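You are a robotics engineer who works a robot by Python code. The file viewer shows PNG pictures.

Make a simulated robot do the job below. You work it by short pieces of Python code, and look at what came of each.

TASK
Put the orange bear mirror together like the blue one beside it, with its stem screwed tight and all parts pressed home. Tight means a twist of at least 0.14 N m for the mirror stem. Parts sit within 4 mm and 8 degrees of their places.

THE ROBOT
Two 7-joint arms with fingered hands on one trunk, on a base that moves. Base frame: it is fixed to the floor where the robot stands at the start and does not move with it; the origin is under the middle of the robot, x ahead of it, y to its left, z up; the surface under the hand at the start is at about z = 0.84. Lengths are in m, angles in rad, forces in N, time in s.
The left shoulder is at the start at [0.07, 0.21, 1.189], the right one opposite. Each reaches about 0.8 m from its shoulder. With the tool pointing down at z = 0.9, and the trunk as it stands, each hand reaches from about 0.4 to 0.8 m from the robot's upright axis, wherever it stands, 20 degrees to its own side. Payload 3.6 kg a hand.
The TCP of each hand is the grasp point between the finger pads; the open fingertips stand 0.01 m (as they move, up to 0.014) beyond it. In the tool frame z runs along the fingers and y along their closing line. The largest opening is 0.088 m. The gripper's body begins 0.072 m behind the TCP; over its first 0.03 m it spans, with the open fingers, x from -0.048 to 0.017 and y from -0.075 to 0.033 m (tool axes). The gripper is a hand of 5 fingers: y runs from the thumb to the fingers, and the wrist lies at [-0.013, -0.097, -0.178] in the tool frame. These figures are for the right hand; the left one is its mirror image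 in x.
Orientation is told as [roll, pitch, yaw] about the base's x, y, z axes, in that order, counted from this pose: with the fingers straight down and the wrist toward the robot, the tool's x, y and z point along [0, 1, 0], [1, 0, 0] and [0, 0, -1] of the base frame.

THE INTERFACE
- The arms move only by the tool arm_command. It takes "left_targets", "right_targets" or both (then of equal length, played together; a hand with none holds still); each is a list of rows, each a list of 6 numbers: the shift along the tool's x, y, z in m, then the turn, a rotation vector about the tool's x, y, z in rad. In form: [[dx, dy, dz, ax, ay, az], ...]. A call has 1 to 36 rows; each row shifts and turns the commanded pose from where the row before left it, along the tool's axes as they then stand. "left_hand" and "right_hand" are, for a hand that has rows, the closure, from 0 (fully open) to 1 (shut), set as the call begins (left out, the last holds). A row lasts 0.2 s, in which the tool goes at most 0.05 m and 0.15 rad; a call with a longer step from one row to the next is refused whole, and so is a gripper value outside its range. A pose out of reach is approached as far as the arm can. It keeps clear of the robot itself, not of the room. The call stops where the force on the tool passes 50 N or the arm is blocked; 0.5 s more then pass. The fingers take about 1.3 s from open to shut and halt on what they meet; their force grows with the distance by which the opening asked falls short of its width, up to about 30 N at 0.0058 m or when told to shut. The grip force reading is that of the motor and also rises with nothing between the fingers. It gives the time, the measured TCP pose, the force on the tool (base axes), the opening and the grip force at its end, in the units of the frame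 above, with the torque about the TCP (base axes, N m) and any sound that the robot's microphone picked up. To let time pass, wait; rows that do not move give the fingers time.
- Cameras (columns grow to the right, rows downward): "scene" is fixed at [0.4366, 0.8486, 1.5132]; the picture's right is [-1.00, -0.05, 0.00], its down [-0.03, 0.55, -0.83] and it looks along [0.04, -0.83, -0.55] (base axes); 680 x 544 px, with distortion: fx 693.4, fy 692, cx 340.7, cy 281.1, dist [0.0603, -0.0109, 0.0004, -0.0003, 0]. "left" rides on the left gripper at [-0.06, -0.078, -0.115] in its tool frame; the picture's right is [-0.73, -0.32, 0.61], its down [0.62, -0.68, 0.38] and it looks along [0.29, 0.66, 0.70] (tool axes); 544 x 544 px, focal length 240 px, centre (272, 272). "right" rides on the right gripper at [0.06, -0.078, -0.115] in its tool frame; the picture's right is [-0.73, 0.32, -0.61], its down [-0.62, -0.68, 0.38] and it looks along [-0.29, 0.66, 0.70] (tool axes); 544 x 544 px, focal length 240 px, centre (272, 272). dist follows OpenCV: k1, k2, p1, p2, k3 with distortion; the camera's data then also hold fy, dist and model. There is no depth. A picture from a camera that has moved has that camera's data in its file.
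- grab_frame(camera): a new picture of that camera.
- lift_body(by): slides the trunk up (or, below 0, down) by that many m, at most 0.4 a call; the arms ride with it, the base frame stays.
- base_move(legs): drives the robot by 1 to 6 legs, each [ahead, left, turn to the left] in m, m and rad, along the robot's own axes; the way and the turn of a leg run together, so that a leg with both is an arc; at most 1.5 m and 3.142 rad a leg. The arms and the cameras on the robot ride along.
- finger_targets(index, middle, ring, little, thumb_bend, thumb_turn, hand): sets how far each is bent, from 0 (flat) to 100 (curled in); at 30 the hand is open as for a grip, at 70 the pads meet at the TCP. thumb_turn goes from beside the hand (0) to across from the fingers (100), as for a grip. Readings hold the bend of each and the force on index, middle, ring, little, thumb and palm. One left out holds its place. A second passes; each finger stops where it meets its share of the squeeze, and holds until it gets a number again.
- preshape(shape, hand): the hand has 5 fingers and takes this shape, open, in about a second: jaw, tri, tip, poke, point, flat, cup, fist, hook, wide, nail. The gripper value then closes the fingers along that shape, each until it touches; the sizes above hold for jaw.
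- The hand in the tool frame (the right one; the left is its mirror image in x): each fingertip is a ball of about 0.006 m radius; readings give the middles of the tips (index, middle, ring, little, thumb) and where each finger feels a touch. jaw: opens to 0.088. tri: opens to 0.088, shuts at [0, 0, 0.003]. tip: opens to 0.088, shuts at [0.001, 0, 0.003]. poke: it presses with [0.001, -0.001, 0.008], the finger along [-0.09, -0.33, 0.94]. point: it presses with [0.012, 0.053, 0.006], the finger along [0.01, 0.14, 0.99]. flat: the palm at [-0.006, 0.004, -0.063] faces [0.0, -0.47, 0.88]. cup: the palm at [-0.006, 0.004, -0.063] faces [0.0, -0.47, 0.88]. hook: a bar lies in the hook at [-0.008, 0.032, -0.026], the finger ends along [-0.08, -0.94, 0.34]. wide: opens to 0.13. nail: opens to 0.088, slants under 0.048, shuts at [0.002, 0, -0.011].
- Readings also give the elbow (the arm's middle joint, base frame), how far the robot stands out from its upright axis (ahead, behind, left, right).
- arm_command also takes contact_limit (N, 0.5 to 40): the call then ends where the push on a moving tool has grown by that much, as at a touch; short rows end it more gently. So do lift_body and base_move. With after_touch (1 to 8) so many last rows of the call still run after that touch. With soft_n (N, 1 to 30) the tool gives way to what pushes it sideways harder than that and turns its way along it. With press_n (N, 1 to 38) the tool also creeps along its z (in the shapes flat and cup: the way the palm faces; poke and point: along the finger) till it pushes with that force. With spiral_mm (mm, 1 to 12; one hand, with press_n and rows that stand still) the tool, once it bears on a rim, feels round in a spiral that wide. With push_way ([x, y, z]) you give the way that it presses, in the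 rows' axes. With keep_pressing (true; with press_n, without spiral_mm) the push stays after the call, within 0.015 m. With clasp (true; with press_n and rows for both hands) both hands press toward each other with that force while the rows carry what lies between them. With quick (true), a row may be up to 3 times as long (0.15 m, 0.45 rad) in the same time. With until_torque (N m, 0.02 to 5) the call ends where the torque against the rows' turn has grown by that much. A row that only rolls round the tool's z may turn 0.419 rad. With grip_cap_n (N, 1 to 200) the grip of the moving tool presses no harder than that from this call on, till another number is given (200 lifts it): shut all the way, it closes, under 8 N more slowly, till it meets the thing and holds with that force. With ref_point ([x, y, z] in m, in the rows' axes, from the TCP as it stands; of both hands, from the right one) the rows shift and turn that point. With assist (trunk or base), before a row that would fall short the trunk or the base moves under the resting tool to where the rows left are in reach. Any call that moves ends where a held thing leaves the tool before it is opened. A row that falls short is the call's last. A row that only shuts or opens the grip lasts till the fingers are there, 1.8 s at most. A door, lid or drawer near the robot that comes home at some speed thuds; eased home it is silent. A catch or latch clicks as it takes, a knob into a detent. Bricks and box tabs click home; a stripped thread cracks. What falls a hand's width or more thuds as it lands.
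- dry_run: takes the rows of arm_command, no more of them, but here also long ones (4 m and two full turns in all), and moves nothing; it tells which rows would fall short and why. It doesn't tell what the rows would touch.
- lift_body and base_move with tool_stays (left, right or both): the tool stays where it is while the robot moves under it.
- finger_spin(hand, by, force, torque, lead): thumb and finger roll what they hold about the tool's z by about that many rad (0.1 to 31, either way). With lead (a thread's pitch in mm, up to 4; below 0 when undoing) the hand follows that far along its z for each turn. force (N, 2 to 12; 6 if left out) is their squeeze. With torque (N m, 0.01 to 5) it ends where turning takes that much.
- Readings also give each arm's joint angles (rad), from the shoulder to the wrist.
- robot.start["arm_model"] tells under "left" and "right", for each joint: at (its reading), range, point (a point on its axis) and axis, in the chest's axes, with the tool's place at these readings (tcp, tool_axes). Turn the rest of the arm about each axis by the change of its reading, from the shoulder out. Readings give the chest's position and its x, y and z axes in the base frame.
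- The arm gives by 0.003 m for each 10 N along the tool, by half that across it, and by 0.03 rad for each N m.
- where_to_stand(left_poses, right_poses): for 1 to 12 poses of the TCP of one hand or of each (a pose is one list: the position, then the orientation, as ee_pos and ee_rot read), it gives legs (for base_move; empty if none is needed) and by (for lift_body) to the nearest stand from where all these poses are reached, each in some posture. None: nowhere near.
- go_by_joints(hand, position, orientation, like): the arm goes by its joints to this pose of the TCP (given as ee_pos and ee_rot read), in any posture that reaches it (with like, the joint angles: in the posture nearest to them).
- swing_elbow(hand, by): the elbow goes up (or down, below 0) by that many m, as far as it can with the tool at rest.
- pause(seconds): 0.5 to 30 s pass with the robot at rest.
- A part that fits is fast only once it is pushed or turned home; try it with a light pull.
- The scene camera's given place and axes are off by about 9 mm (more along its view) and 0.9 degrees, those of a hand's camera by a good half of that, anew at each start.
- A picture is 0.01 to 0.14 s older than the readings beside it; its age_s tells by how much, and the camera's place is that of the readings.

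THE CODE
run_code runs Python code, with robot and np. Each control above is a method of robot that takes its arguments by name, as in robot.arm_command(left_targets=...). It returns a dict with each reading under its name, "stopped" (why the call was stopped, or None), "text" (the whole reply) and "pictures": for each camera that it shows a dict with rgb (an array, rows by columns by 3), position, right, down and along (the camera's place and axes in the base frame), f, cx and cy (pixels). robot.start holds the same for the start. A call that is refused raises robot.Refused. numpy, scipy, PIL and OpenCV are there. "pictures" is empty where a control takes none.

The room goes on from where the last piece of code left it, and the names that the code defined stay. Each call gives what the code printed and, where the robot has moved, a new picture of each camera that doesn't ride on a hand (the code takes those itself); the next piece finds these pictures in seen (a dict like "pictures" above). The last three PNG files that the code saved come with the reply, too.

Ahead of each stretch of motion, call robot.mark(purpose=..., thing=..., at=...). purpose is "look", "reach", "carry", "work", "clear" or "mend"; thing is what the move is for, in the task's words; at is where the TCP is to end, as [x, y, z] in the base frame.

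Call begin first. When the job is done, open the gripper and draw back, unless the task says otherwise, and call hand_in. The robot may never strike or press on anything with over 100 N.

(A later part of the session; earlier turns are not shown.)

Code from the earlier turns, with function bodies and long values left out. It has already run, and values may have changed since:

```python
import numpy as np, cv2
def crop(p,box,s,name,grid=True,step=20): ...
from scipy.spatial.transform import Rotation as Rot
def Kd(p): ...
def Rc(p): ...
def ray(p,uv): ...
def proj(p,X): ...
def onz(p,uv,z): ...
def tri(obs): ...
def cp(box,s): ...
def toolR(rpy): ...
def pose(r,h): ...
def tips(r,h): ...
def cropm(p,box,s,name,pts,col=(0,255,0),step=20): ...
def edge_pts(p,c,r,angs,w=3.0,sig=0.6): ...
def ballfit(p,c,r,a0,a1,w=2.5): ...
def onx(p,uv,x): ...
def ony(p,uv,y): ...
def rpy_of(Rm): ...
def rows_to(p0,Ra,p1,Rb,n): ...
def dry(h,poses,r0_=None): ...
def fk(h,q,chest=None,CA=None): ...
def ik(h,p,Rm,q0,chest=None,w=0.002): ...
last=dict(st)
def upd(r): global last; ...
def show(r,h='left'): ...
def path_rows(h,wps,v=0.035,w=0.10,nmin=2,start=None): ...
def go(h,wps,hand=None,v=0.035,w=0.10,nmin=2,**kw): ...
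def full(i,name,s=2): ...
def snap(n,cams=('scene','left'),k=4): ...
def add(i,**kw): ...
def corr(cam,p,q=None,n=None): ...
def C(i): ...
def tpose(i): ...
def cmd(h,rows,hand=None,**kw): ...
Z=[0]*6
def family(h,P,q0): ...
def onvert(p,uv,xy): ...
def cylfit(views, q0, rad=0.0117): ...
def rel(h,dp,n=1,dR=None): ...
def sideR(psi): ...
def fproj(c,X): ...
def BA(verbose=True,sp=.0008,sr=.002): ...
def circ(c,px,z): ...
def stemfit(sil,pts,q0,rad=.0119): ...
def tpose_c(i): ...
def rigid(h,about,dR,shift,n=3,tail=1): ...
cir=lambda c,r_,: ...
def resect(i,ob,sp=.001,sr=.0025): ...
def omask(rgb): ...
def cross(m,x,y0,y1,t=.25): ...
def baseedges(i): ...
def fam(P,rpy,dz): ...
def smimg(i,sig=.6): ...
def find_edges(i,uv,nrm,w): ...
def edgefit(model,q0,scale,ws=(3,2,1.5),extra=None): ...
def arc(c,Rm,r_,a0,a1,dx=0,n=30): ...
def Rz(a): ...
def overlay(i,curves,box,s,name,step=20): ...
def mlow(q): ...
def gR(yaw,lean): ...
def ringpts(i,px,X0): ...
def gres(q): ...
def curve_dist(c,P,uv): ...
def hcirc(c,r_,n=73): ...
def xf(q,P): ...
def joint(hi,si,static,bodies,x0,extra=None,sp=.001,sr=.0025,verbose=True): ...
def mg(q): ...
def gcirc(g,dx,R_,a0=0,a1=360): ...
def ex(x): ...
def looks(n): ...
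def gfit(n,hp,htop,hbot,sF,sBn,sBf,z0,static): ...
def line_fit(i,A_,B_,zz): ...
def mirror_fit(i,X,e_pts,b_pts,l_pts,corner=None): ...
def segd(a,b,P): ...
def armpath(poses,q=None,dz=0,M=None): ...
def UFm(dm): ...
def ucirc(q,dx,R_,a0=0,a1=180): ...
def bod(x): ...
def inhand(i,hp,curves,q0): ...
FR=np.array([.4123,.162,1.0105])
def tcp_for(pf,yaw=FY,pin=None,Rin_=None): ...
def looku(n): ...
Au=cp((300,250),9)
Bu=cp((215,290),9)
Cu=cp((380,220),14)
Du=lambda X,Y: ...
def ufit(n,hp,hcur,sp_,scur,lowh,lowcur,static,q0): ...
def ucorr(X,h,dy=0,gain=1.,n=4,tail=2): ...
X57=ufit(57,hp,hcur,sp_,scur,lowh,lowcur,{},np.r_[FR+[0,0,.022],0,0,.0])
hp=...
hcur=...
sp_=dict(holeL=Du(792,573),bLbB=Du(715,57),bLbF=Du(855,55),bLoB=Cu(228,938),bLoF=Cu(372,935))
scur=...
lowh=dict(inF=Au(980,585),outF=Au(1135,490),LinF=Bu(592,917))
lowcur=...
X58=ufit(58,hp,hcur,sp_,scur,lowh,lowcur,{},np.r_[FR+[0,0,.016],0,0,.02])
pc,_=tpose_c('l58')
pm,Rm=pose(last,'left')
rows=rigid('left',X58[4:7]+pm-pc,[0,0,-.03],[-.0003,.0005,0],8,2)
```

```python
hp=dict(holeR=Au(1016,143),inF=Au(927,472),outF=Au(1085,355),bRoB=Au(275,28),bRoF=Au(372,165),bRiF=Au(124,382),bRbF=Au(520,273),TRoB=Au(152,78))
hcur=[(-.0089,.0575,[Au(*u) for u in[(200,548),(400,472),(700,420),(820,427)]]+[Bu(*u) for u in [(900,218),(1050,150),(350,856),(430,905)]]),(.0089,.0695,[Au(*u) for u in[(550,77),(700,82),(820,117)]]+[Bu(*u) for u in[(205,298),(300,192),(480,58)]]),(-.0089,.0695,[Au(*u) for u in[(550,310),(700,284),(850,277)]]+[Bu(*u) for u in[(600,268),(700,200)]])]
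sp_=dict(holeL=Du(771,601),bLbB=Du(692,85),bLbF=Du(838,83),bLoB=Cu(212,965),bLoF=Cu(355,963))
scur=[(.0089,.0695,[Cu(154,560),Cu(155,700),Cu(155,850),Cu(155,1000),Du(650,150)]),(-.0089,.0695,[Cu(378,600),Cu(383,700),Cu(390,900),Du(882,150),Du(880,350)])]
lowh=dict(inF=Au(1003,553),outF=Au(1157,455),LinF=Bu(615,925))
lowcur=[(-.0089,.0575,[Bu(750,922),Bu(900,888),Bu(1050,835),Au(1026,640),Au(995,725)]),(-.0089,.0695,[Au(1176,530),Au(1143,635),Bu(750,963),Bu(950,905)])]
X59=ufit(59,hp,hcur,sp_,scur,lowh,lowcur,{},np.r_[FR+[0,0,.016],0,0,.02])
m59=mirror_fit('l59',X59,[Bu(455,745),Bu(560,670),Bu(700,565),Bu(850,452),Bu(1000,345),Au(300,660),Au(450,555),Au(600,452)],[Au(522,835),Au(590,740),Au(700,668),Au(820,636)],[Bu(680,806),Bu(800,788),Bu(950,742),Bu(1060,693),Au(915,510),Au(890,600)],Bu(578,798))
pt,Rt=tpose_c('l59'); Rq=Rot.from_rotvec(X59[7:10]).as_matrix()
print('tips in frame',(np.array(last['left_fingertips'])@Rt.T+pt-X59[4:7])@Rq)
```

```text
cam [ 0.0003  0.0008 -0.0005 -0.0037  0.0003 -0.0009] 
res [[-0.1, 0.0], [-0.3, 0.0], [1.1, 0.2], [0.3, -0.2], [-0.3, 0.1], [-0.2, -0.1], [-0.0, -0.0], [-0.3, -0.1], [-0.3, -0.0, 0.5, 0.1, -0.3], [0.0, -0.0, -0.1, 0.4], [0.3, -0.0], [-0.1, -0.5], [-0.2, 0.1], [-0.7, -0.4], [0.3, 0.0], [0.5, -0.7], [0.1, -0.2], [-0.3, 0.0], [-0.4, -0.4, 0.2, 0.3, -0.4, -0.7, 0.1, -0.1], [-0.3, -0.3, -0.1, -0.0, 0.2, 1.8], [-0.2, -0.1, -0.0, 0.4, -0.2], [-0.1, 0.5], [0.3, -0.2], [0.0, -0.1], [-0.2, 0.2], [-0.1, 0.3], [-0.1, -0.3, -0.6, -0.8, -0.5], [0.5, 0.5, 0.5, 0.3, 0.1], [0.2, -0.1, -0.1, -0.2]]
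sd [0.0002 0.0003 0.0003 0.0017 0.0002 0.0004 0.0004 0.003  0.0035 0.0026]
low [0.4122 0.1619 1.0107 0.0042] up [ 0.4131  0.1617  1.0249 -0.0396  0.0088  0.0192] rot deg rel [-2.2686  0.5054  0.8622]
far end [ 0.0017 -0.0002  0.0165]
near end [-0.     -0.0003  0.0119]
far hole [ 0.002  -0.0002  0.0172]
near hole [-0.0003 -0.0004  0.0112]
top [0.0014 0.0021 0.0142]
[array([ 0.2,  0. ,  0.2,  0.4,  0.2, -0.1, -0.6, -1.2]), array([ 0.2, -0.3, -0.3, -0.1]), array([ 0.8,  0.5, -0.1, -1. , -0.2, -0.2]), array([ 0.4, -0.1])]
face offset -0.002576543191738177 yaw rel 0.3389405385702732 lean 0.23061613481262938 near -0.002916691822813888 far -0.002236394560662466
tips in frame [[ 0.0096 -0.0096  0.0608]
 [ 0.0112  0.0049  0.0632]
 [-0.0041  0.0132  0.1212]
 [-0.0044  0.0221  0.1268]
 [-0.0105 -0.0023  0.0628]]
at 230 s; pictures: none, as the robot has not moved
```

```python
NN=59
pc,_=tpose_c('l59'); pm,Rm=pose(last,'left')
rows=rigid('left',X59[4:7]+pm-pc,[0,0,-.025],[-.0014,0,0],3,0)+rigid('left',pm,[-.015,0,0],[0,-.0018,0],6,2)
r=cmd('left',rows,contact_limit=3)
print(last['left_fingertips'])
snap(60); looku(60)
```

```text
t 232.7 stop None | left [0.4136, 0.1584, 1.0892] [0.041, -0.012, -0.021] F [-0.4, -0.4, -0.3] M [0.01, -0.01, -0.01] gap 0.0087 grip 14.2 ff [4.1, 8.3, 0.0, 0.0, 12.8, 0.1]
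    ['left_mean force: [-0.3, 0.29, -0.28]', 'left_touch: [[-0.0074, 0.0067, 0.0029], [0.0066, 0.0072, 0.0021], -, -, [0.0002, -0.0108, 0.0018]]', 'right_mean force: [-0.02, 0.41, 0.07]', "left joints allow a turn about the tool's z of: [2.269, -1.571]"]
[[-0.0072, 0.0078, 0.0026], [0.0065, 0.0101, 0.002], [0.021, -0.0044, -0.0544], [0.0304, -0.0047, -0.0591], [0.0001, -0.0118, 0.0022]]
at 233 s; pictures: scene, a.png, b.png, c.png
```

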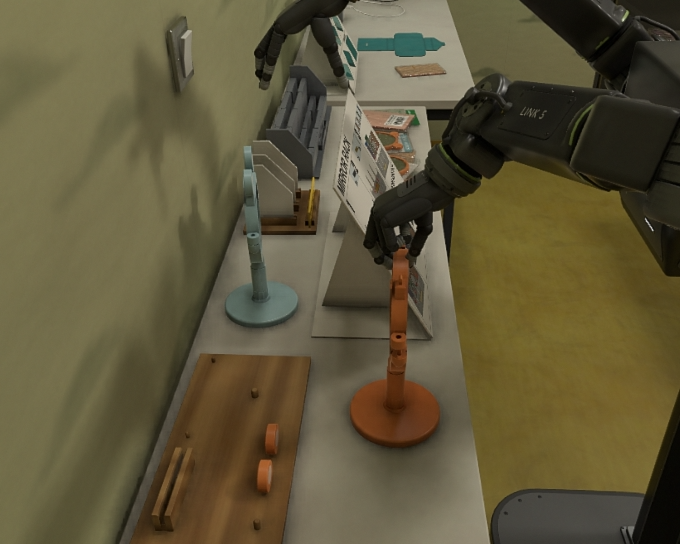

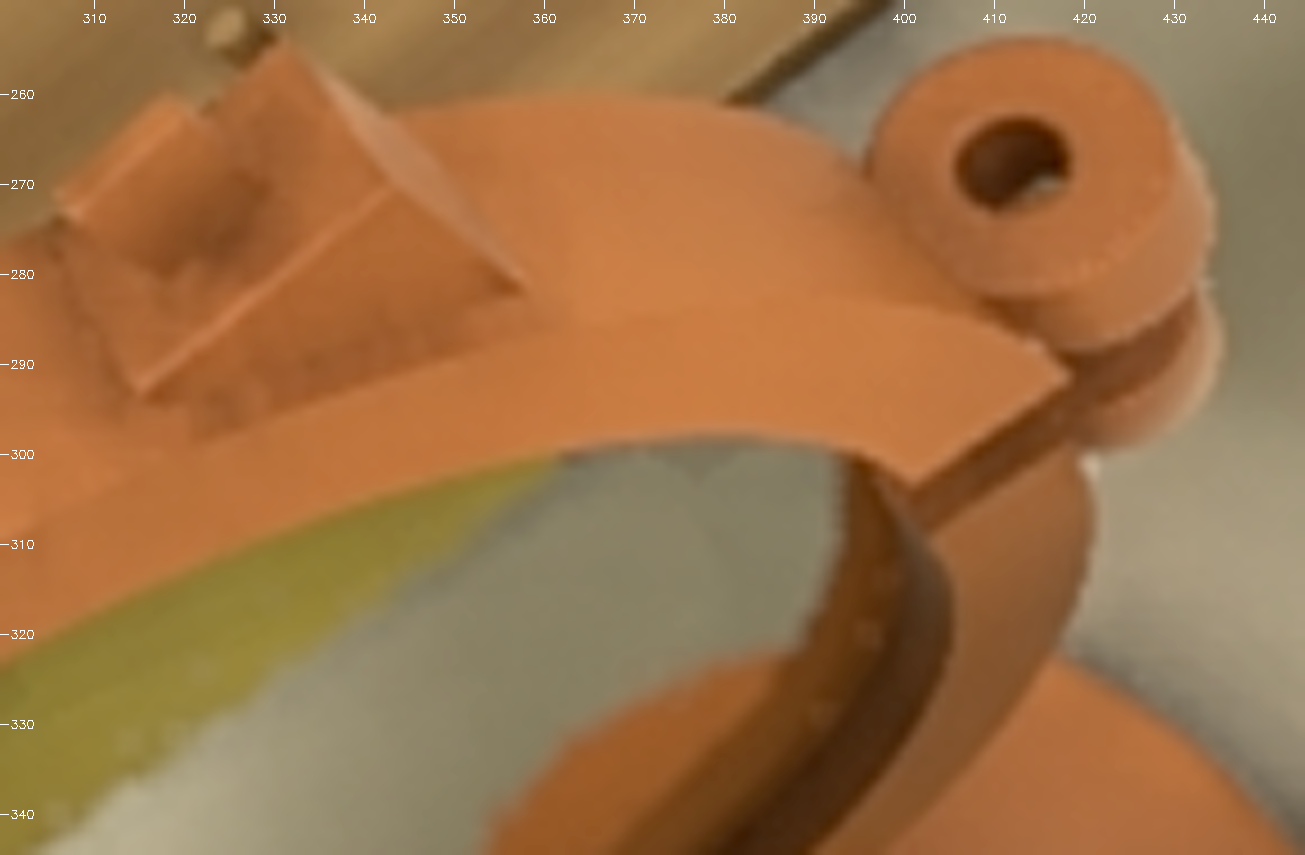

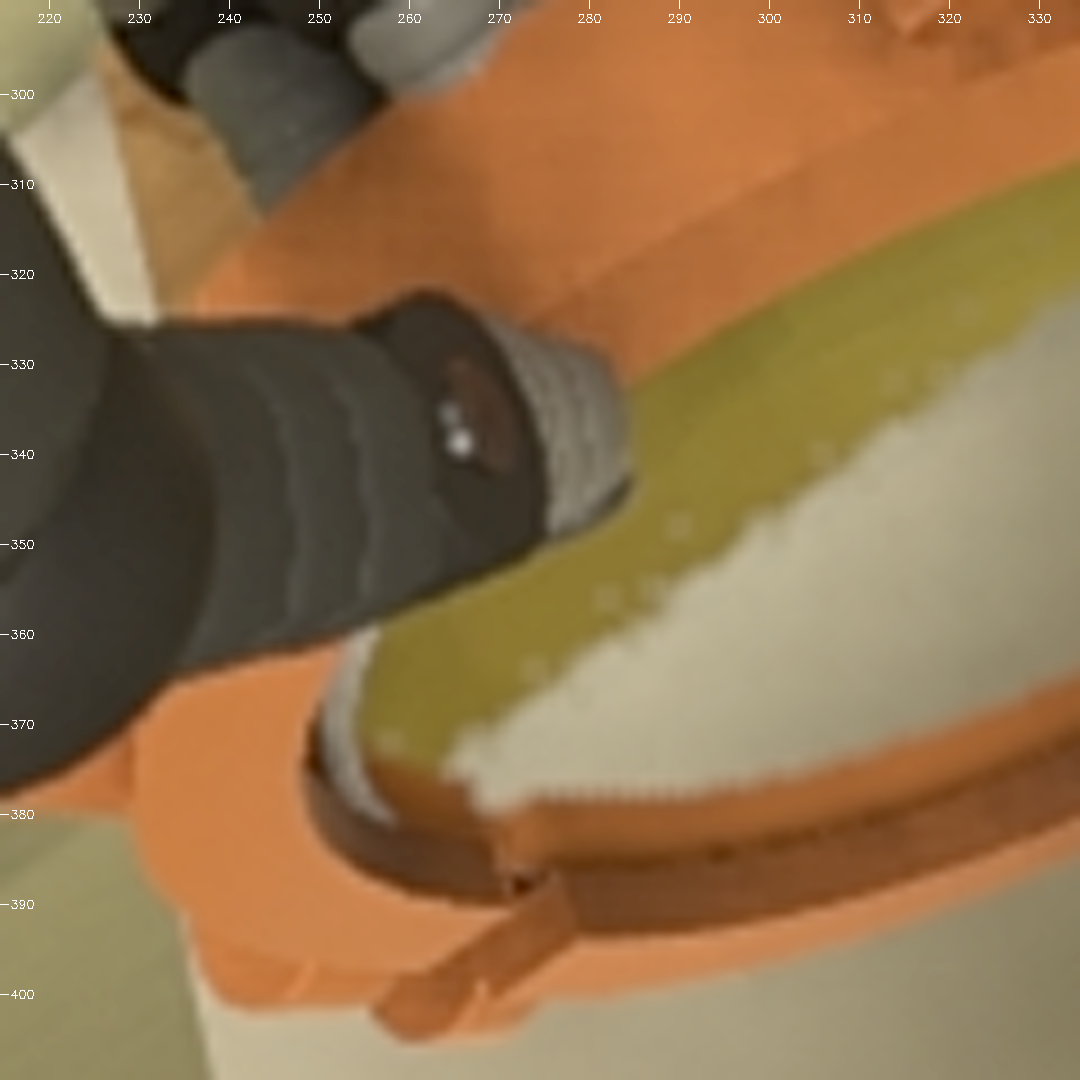

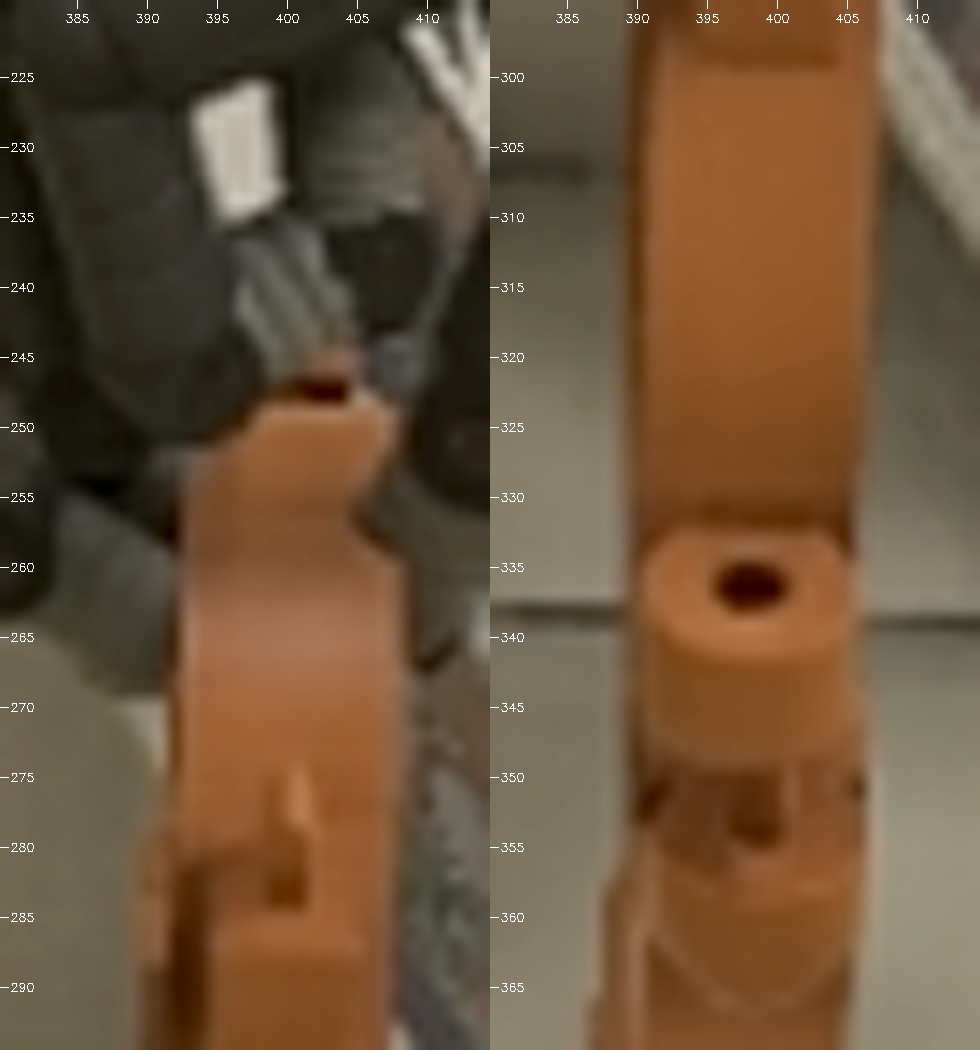

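```python
hp=dict(holeR=Au(1013,163),inF=Au(915,487),outF=Au(1072,378),bRoB=Au(290,38),bRoF=Au(392,185),bRiF=Au(136,393),bRbF=Au(530,292),TRoB=Au(172,93))
hcur=[(-.0089,.0575,[Au(*u) for u in[(200,563),(400,486),(700,435),(820,445)]]+[Bu(*u) for u in [(900,232),(1050,172),(335,843),(420,893)]]),(.0089,.0695,[Au(*u) for u in[(550,97),(700,101),(820,135)]]+[Bu(*u) for u in[(200,300),(300,183),(480,62)]]),(-.0089,.0695,[Au(*u) for u in[(550,328),(700,303),(850,296)]]+[Bu(*u) for u in[(600,282),(700,215)]])]
sp_=dict(holeL=Du(751,586),bLbB=Du(692,68),bLbF=Du(838,68),bLoB=Cu(215,950),bLoF=Cu(360,950))
scur=[(.0089,.0695,[Cu(182,560),Cu(178,700),Cu(172,850),Cu(165,1000),Du(645,200)]),(-.0089,.0695,[Cu(403,600),Cu(402,700),Cu(396,900),Du(874,150),Du(862,350)])]
lowh=dict(inF=Au(928,535),outF=Au(1078,437),LinF=Bu(580,932))
lowcur=[(-.0089,.0575,[Bu(750,927),Bu(900,890),Bu(1050,830),Au(952,620),Au(920,705)]),(-.0089,.0695,[Au(1097,510),Au(1065,620),Bu(750,967),Bu(950,903)])]
X60=ufit(60,hp,hcur,sp_,scur,lowh,lowcur,{},np.r_[FR+[0,0,.016],0,0,-.02])
m60=mirror_fit('l60',X60,[Bu(455,748),Bu(560,670),Bu(700,565),Bu(850,452),Bu(1000,345),Au(300,662),Au(450,560),Au(560,470)],[Au(495,825),Au(560,745),Au(670,680),Au(780,655)],[Bu(640,797),Bu(800,777),Bu(950,728),Bu(1060,680),Au(843,500),Au(822,590)],None)
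```

```text
cam [-0.0004  0.0002 -0.001  -0.0013 -0.0003 -0.0013] 
res [[-0.4, -0.0], [-1.1, -0.2], [0.8, 0.5], [0.4, -0.2], [-0.2, 0.2], [-0.1, -0.1], [0.1, 0.0], [-0.3, -0.1], [-0.4, -0.5, -0.0, 0.3, 0.7], [-0.3, 0.3, 0.0, 0.3], [0.3, 0.2], [-0.2, -0.4], [-0.0, -0.2], [-0.3, 0.2], [0.2, 0.0], [0.5, -0.5], [0.0, -0.3], [-0.2, 0.1], [-0.1, -0.5, 0.1, 0.3, -0.2, 0.2, 0.4, 0.1], [0.2, 0.0, -0.0, 0.2, -0.5, 1.6], [-0.5, -0.3, -0.3, 0.5, -0.2], [-0.3, 0.4], [0.2, -0.3], [-0.1, 0.1], [-0.2, -0.0], [-0.3, 0.3], [0.0, -0.1, -0.3, -0.4, -0.4], [0.3, 0.3, 0.2, 0.0, -0.3], [0.1, -0.1, -0.2, -0.2]]
sd [0.0002 0.0003 0.0003 0.0017 0.0002 0.0004 0.0004 0.0029 0.0035 0.0022]
low [0.4122 0.1619 1.0106 0.0042] up [ 0.4117  0.1594  1.024  -0.0311 -0.011  -0.0265] rot deg rel [-1.7822 -0.6297 -1.7592]
far end [-0.0023 -0.0024  0.0152]
near end [ 0.0013 -0.0025  0.0116]
far hole [-0.0028 -0.0024  0.0158]
near hole [ 0.0018 -0.0025  0.0111]
top [-0.0011 -0.0006  0.0134]
[array([ 0.4,  0.4,  0.4,  0.5, -0. , -0.5, -1.4, -0.8]), array([-0.2, -0.5, -0.3,  0.1]), array([ 0.4,  0.7,  0.2, -0.2, -0.5, -0.7])]
face offset -0.002069565470071597 yaw rel -0.1235022563922606 lean 0.550766043347909 near -0.0019456230121295852 far -0.0021935079280136086
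at 233 s; pictures: none, as the robot has not moved
```

```python
rows=rel('left',[0.0004,.0022,0],4)+rel('left',[.0018,.0008,0],9)+[Z,Z]
r=cmd('left',rows,contact_limit=3)
snap(61); looku(61)
```

```text
t 235.9 stop None | left [0.4166, 0.1627, 1.0907] [0.041, -0.012, -0.021] F [0.2, 0.1, -0.7] M [0.03, 0.01, 0.01] gap 0.0086 grip 13.6 ff [4.1, 7.5, 0.0, 0.0, 12.3, 0.0]
    ['left_mean force: [-0.19, -0.07, -0.44]', 'left_touch: [[-0.0084, 0.0064, 0.0036], [0.0069, 0.0067, 0.003], -, -, [0.0005, -0.011, 0.0018]]', 'right_mean force: [0.07, -0.28, 0.16]', "left joints allow a turn about the tool's z of: [2.269, -1.571]"]
at 236 s; pictures: scene, a.png, b.png, c.png
```

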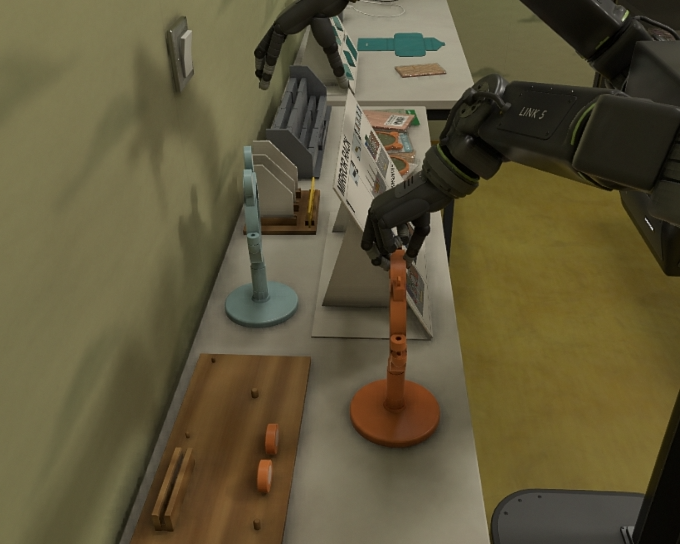

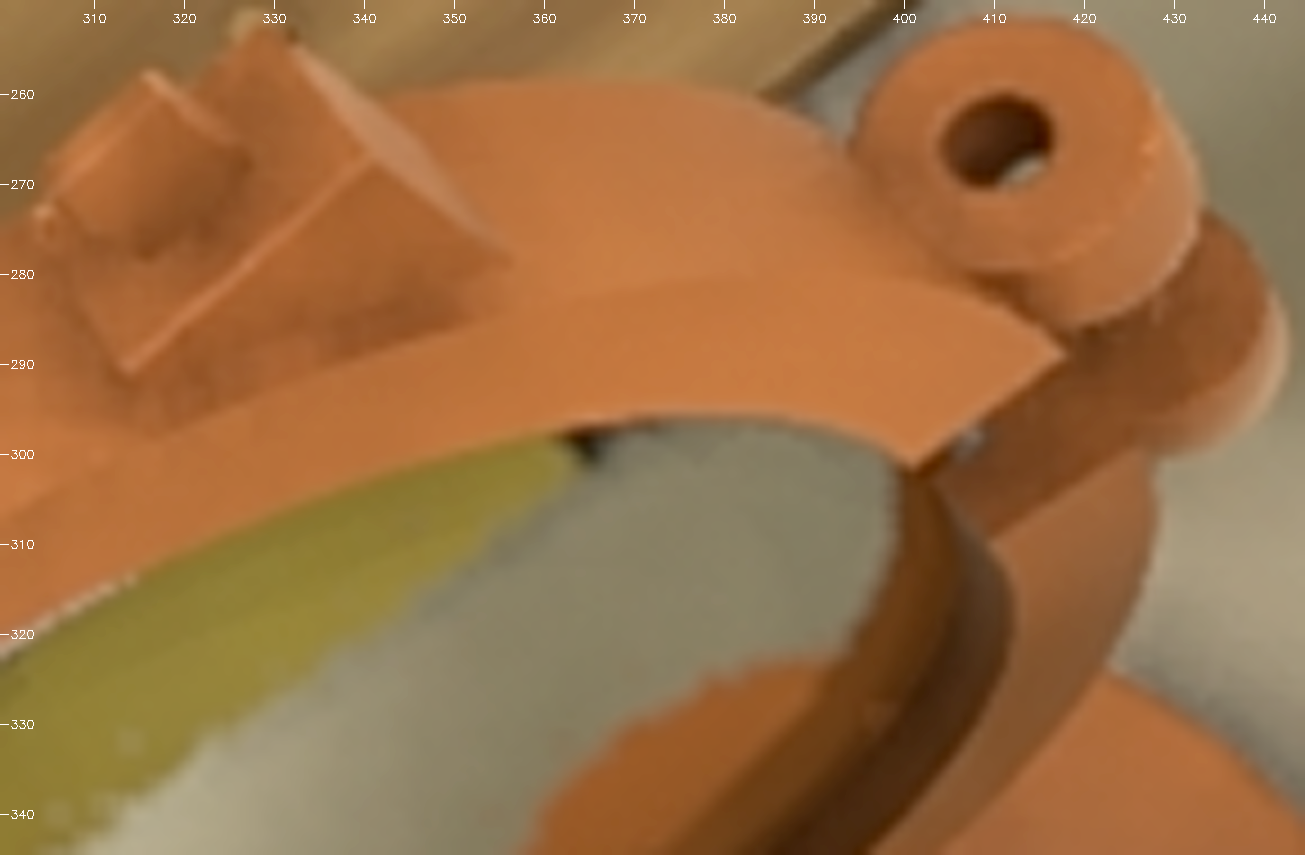

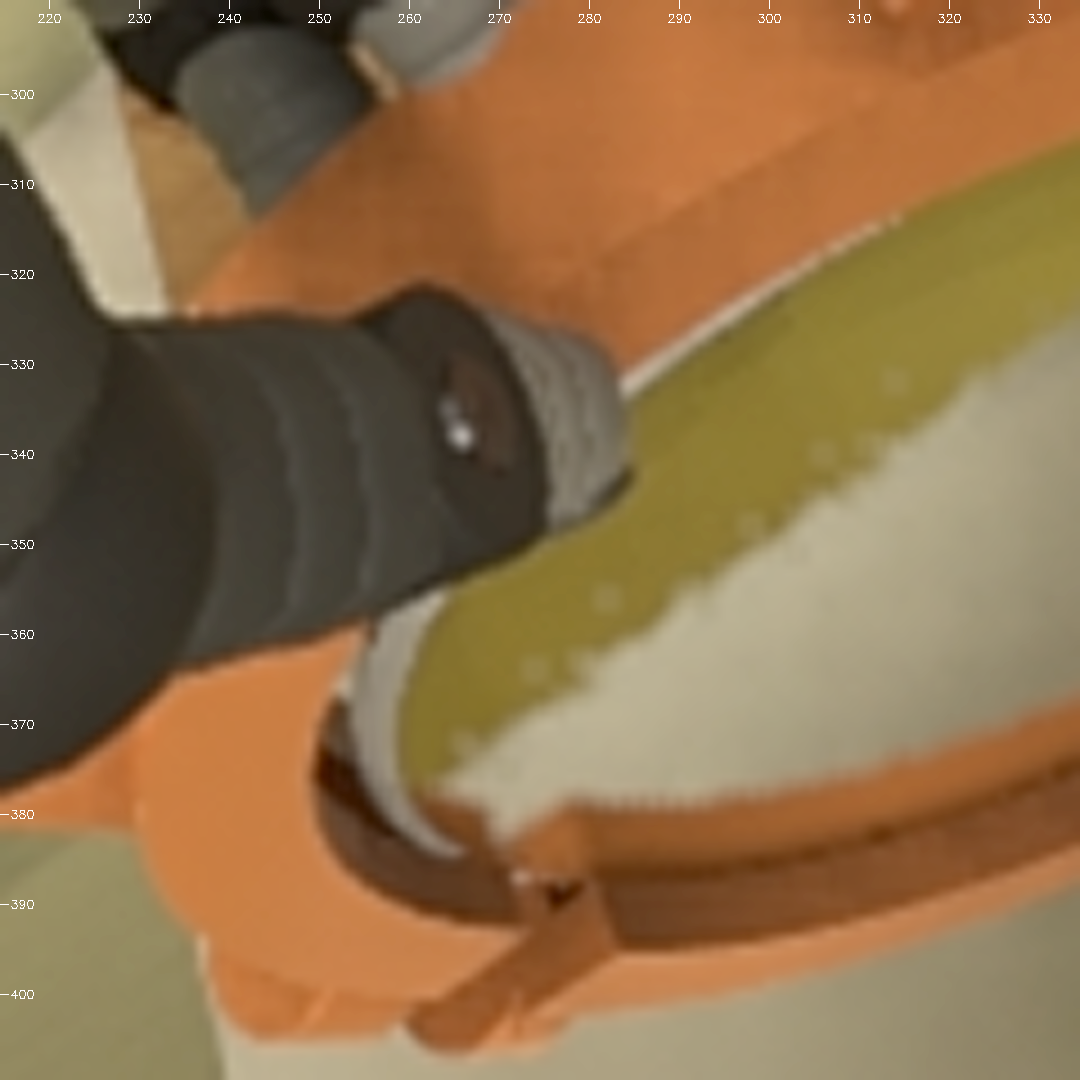

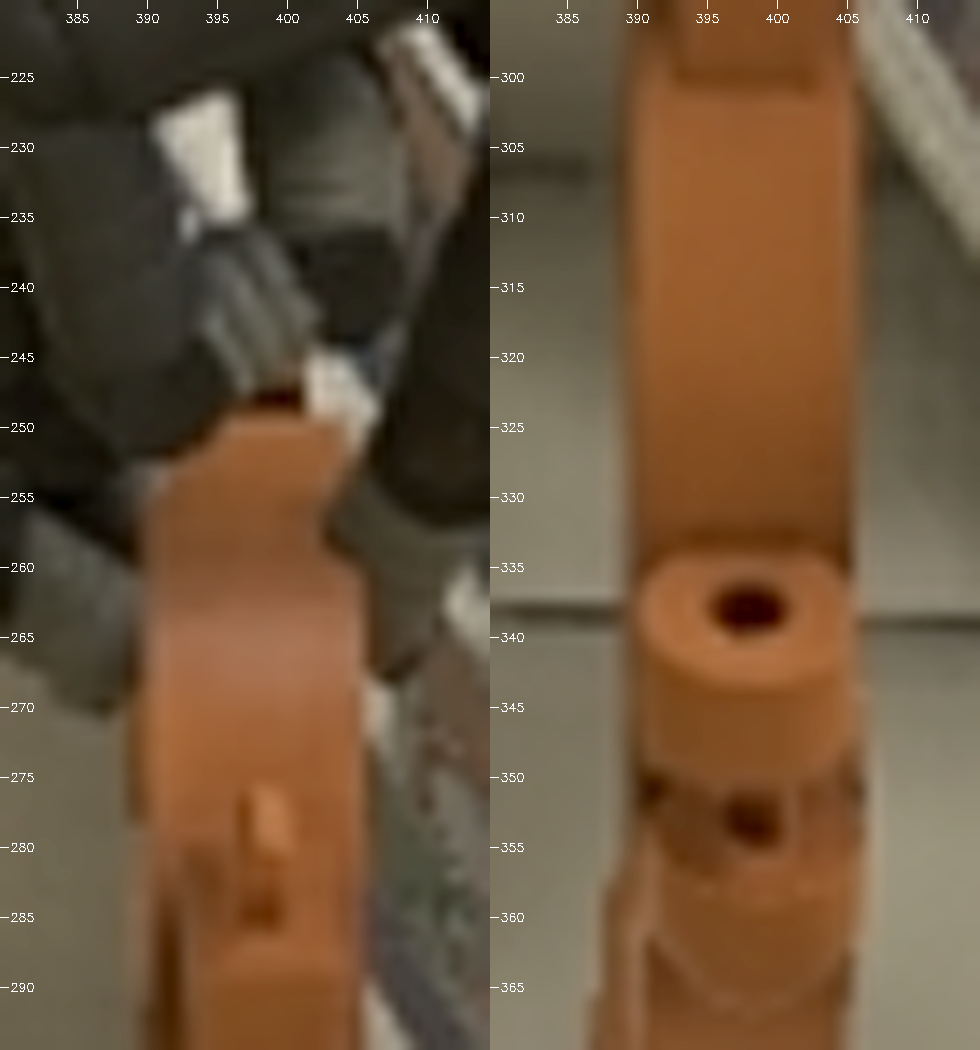

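```python
hp=dict(holeR=Au(998,140),inF=Au(912,470),outF=Au(1068,354),bRoB=Au(270,24),bRoF=Au(372,160),bRiF=Au(122,374),bRbF=Au(515,262),TRoB=Au(150,72))
hcur=[(-.0089,.0575,[Au(*u) for u in[(200,543),(400,466),(700,413),(820,424)]]+[Bu(*u) for u in [(900,210),(1050,148),(342,866),(430,915)]]),(.0089,.0695,[Au(*u) for u in[(550,77),(700,86),(820,125)]]+[Bu(*u) for u in[(200,300),(300,185),(480,58)]]),(-.0089,.0695,[Au(*u) for u in[(550,303),(700,279),(850,272)]]+[Bu(*u) for u in[(600,262),(700,195)]])]
sp_=dict(holeL=Du(750,609),bLbB=Du(670,95),bLbF=Du(817,95),bLoB=Cu(188,972),bLoF=Cu(333,970))
scur=[(.0089,.0695,[Cu(142,560),Cu(140,700),Cu(140,850),Cu(138,1000),Du(628,200)]),(-.0089,.0695,[Cu(364,600),Cu(366,700),Cu(368,900),Du(858,150),Du(856,350)])]
lowh=dict(inF=Au(992,541),outF=Au(1142,445),LinF=Bu(617,948))
lowcur=[(-.0089,.0575,[Bu(750,943),Bu(900,905),Bu(1050,845),Au(1015,625),Au(985,710)]),(-.0089,.0695,[Au(1159,520),Au(1128,625),Bu(750,985),Bu(950,917)])]
X61=ufit(61,hp,hcur,sp_,scur,lowh,lowcur,{},np.r_[FR+[0,0,.016],0,0,.0])
m61=mirror_fit('l61',X61,[Bu(465,780),Bu(560,708),Bu(700,597),Bu(850,478),Bu(1000,368),Au(300,675),Au(450,572),Au(600,460)],[Au(535,830),Au(600,748),Au(700,683),Au(800,660)],[Bu(660,806),Bu(800,790),Bu(950,745),Bu(1060,695),Au(898,510),Au(872,600)],Bu(570,800))
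```

```text
cam [ 0.0001  0.0004  0.0005 -0.0078  0.001  -0.0015] 
res [[-0.2, 0.2], [-0.3, -0.3], [0.7, 0.1], [0.3, -0.2], [-0.3, 0.2], [-0.2, -0.1], [-0.0, 0.0], [-0.4, -0.1], [-0.4, -0.0, 0.8, 0.0, -0.1], [0.1, -0.1, -0.1, 0.9], [0.3, 0.2], [-0.1, -0.5], [-0.3, -0.0], [-0.5, -0.4], [0.0, -0.2], [0.6, -0.5], [-0.0, 0.4], [-0.1, 0.0], [-0.2, -0.4, -0.1, 0.0, -0.6, -0.2, -0.2, -0.1], [-0.1, -0.1, -0.1, 0.0, 0.0, 2.2], [-0.1, 0.1, -0.1, 0.3, -0.1], [-0.3, 0.5], [0.4, -0.4], [0.0, -0.4], [-0.0, 0.2], [-0.1, 0.4], [-0.0, -0.3, -0.4, -0.6, -0.6], [0.5, 0.4, 0.2, 0.1, -0.0], [0.2, -0.1, -0.1, -0.3]]
sd [0.0002 0.0003 0.0003 0.0019 0.0002 0.0004 0.0004 0.0031 0.0035 0.0028]
low [0.4122 0.1619 1.0107 0.0034] up [ 0.4139  0.1622  1.0243 -0.038   0.0114  0.004 ] rot deg rel [-2.1771  0.6511  0.0326]
far end [0.0017 0.0003 0.0158]
near end [0.0016 0.0002 0.0114]
far hole [0.0017 0.0003 0.0165]
near hole [0.0016 0.0002 0.0108]
top [0.0023 0.0025 0.0136]
[array([-0.5, -0.5, -0. ,  0.5,  0.2,  0.6, -0.3, -0.4]), array([ 0.2, -0.3, -0.4,  0. ]), array([ 0.2,  0.2, -0.3, -1.2,  0.3,  0.3]), array([ 0.2, -0.1])]
face offset -0.0017785221269911527 yaw rel 0.19021762835337236 lean 0.8767749843309433 near -0.0019694177518219756 far -0.0015876265021603298
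at 236 s; pictures: none, as the robot has not moved
```

```python
NN=61
pc,_=tpose_c('l61'); pm,Rm=pose(last,'left')
q=X61[4:10]
rows=rigid('left',q[:3]+pm-pc,[.034,-.004,.015],[-.0013,-.0002,-.0022],5,0)
rows+=rel('left',[0,0,-.0125],9)+[Z,Z]
r=cmd('left',rows,contact_limit=4)
snap(62); looku(62)
```

```text
t 238.7 stop stopped in row 11 (left hand): the force on the tool changed by as much as was asked; the commanded pose now lies on the row's line, as far along as the tool got | left [0.4157, 0.1604, 1.0835] [0.073, -0.015, -0.006] F [0.0, 0.4, 1.0] M [-0.03, -0.01, 0.01] gap 0.0089 grip 14.1 ff [4.2, 8.4, 0.1, 0.0, 13.4, 0.1]
    ['left_touch: [[-0.008, 0.0066, 0.0036], [0.0068, 0.0065, 0.002], -, -, [0.0012, -0.0114, 0.0024]]', "left joints allow a turn about the tool's z of: [2.443, -1.571]", "stopped in row 11 (left hand): the force on the tool changed by as much as was asked; the commanded pose now lies on the row's line, as far along as the tool got"]
at 239 s; pictures: scene, a.png, b.png, c.png
```

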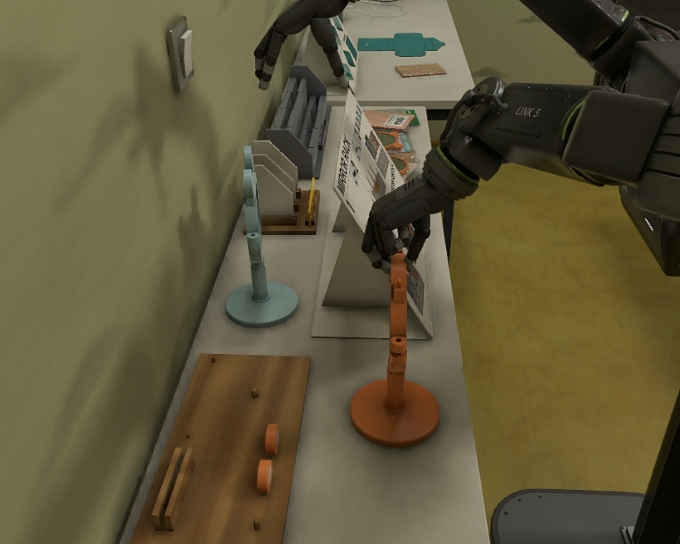

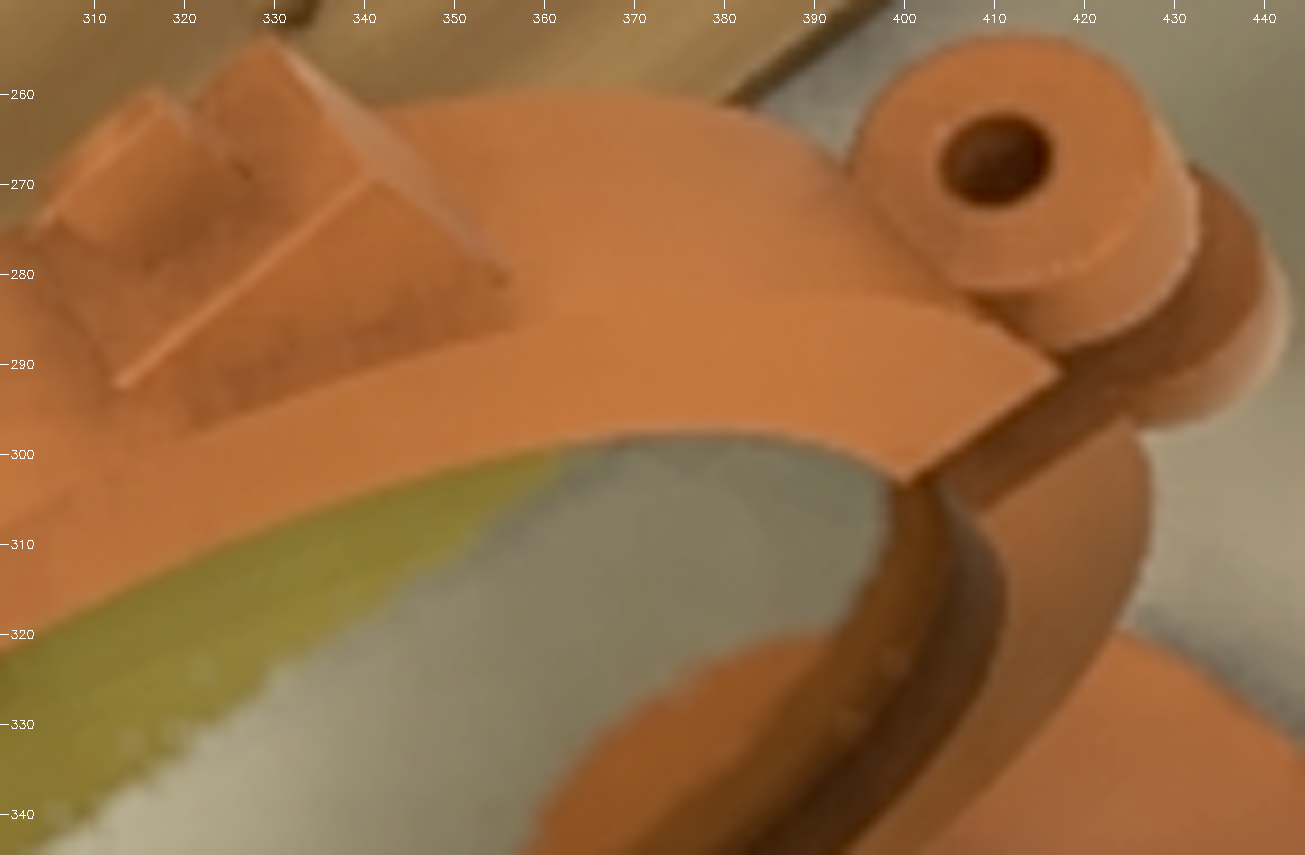

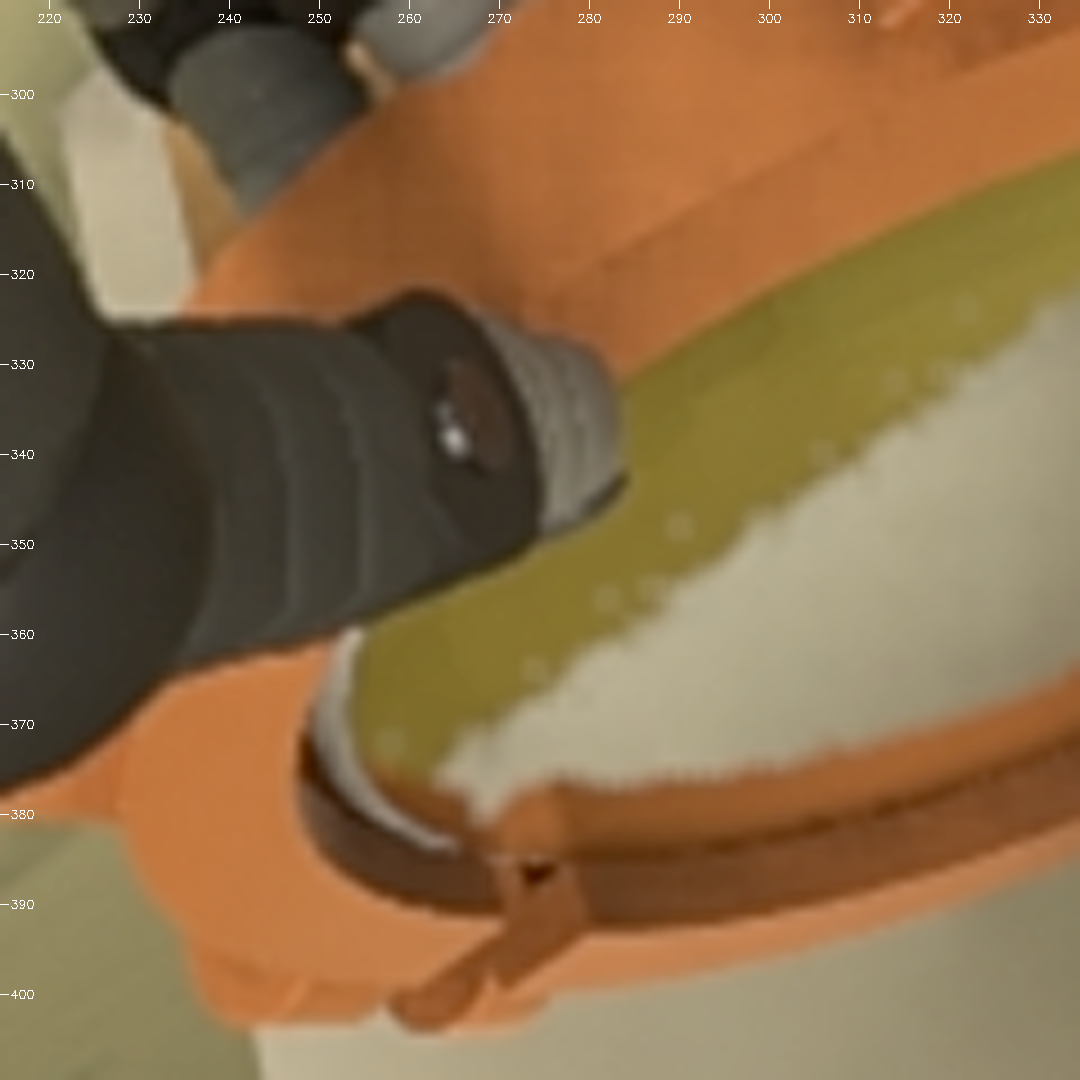

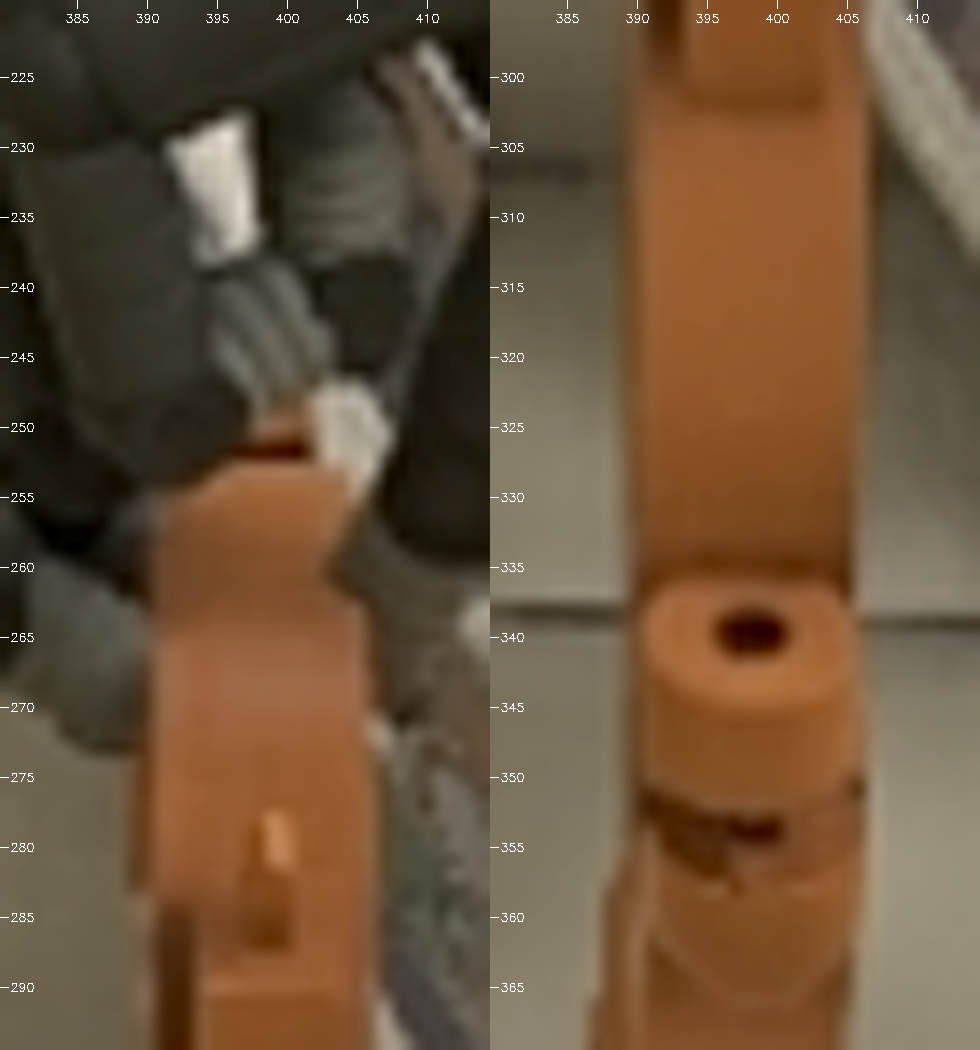

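```python
hp=dict(holeR=Au(996,160),inF=Au(905,485),outF=Au(1062,372),bRoB=Au(270,34),bRoF=Au(375,172),bRiF=Au(117,385),bRbF=Au(515,280),TRoB=Au(158,88))
hcur=[(-.0089,.0575,[Au(*u) for u in[(200,553),(400,478),(700,430),(820,443)]]+[Bu(*u) for u in [(900,222),(1050,162),(328,853),(415,903)]]),(.0089,.0695,[Au(*u) for u in[(550,93),(700,101),(820,145)]]+[Bu(*u) for u in[(195,298),(300,178),(480,52)]]),(-.0089,.0695,[Au(*u) for u in[(550,318),(700,297),(850,293)]]+[Bu(*u) for u in[(600,268),(700,203)]])]
sp_=dict(holeL=Du(751,632),bLbB=Du(680,115),bLbF=Du(825,115),bLoB=Cu(195,995),bLoF=Cu(340,992))
scur=[(.0089,.0695,[Cu(153,600),Cu(152,700),Cu(150,850),Cu(148,1000),Du(634,250)]),(-.0089,.0695,[Cu(368,620),Cu(374,720),Cu(378,900),Du(868,180),Du(860,380)])]
lowh=dict(inF=Au(982,522),outF=Au(1128,415),LinF=Bu(590,926))
lowcur=[(-.0089,.0575,[Bu(750,920),Bu(900,880),Bu(1050,818),Au(1007,605),Au(975,690)]),(-.0089,.0695,[Au(1155,490),Au(1125,600),Bu(750,962),Bu(950,893)])]
X62=ufit(62,hp,hcur,sp_,scur,lowh,lowcur,{},np.r_[FR+[0,0,.009],0,0,.0])
```

```text
cam [-0.0012 -0.     -0.0005 -0.0069  0.0005 -0.0008] 
res [[-1.1, -0.4], [-0.3, -0.0], [0.8, 0.3], [0.3, -0.2], [-0.3, 0.1], [-0.2, -0.1], [-0.0, -0.0], [-0.4, -0.1], [-0.5, 0.0, 1.1, -0.1, 0.3], [-0.1, 0.3, -0.3, 0.8], [0.4, 0.1], [-0.2, -0.4], [-0.3, 0.1], [0.0, 0.0], [0.1, 0.4], [1.1, -0.4], [-0.0, 0.2], [-0.5, -0.2], [-0.1, -0.4, 0.1, 0.2, -0.1, 0.2, 0.1, 0.1], [0.1, -0.1, 0.3, 0.2, -0.2, 1.5], [-0.4, -0.0, -0.0, 0.4, -0.0], [-0.1, 0.6], [0.2, -0.1], [-0.0, -0.0], [0.2, -0.0], [0.0, 0.3], [0.1, -0.1, -0.3, -0.5, -0.6], [0.2, 0.4, 0.4, 0.3, -0.1], [0.1, -0.2, -0.1, -0.3]]
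sd [0.0002 0.0003 0.0003 0.0019 0.0002 0.0004 0.0004 0.0032 0.0035 0.0027]
low [0.4122 0.1618 1.0106 0.0034] up [0.4137 0.1632 1.0192 0.0013 0.0012 0.0044] rot deg rel [0.0724 0.0669 0.0544]
far end [0.0015 0.0014 0.0086]
near end [0.0014 0.0014 0.0088]
far hole [0.0016 0.0014 0.0086]
near hole [0.0014 0.0014 0.0088]
top [0.0016 0.0013 0.0087]
at 239 s; pictures: none, as the robot has not moved
```

```python
rows=rel('left',[-.0004,-.0003,.0012],1)+rel('left',[-.0014,-.0011,0],3)+rel('left',[0,0,-.0115],9)+[Z,Z]
r=cmd('left',rows,contact_limit=5)
snap(63); looku(63)
```

```text
t 242.2 stop stopped in row 15 (left hand): the force on the tool changed by as much as was asked; the commanded pose now lies on the row's line, as far along as the tool got | left [0.4126, 0.1588, 1.0764] [0.073, -0.015, -0.006] F [0.3, 0.2, 1.5] M [-0.02, -0.02, -0.01] gap 0.0088 grip 14.1 ff [5.1, 7.5, 0.0, 0.0, 12.5, 0.0]
    ['left_mean force: [0.71, 0.43, 4.81]', 'left_touch: [[-0.0082, 0.0069, 0.003], [0.0077, 0.007, 0.0033], -, -, [-0.0003, -0.0109, 0.0022]]', 'right_mean force: [0.33, 0.19, 0.39]', "left joints allow a turn about the tool's z of: [2.443, -1.571]", 'heard: snap', "stopped in row 15 (left hand): the force on the tool changed by as much as was asked; the commanded pose now lies on the row's line, as far along as the tool got"]
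at 242 s; pictures: scene, a.png, b.png, c.png
```

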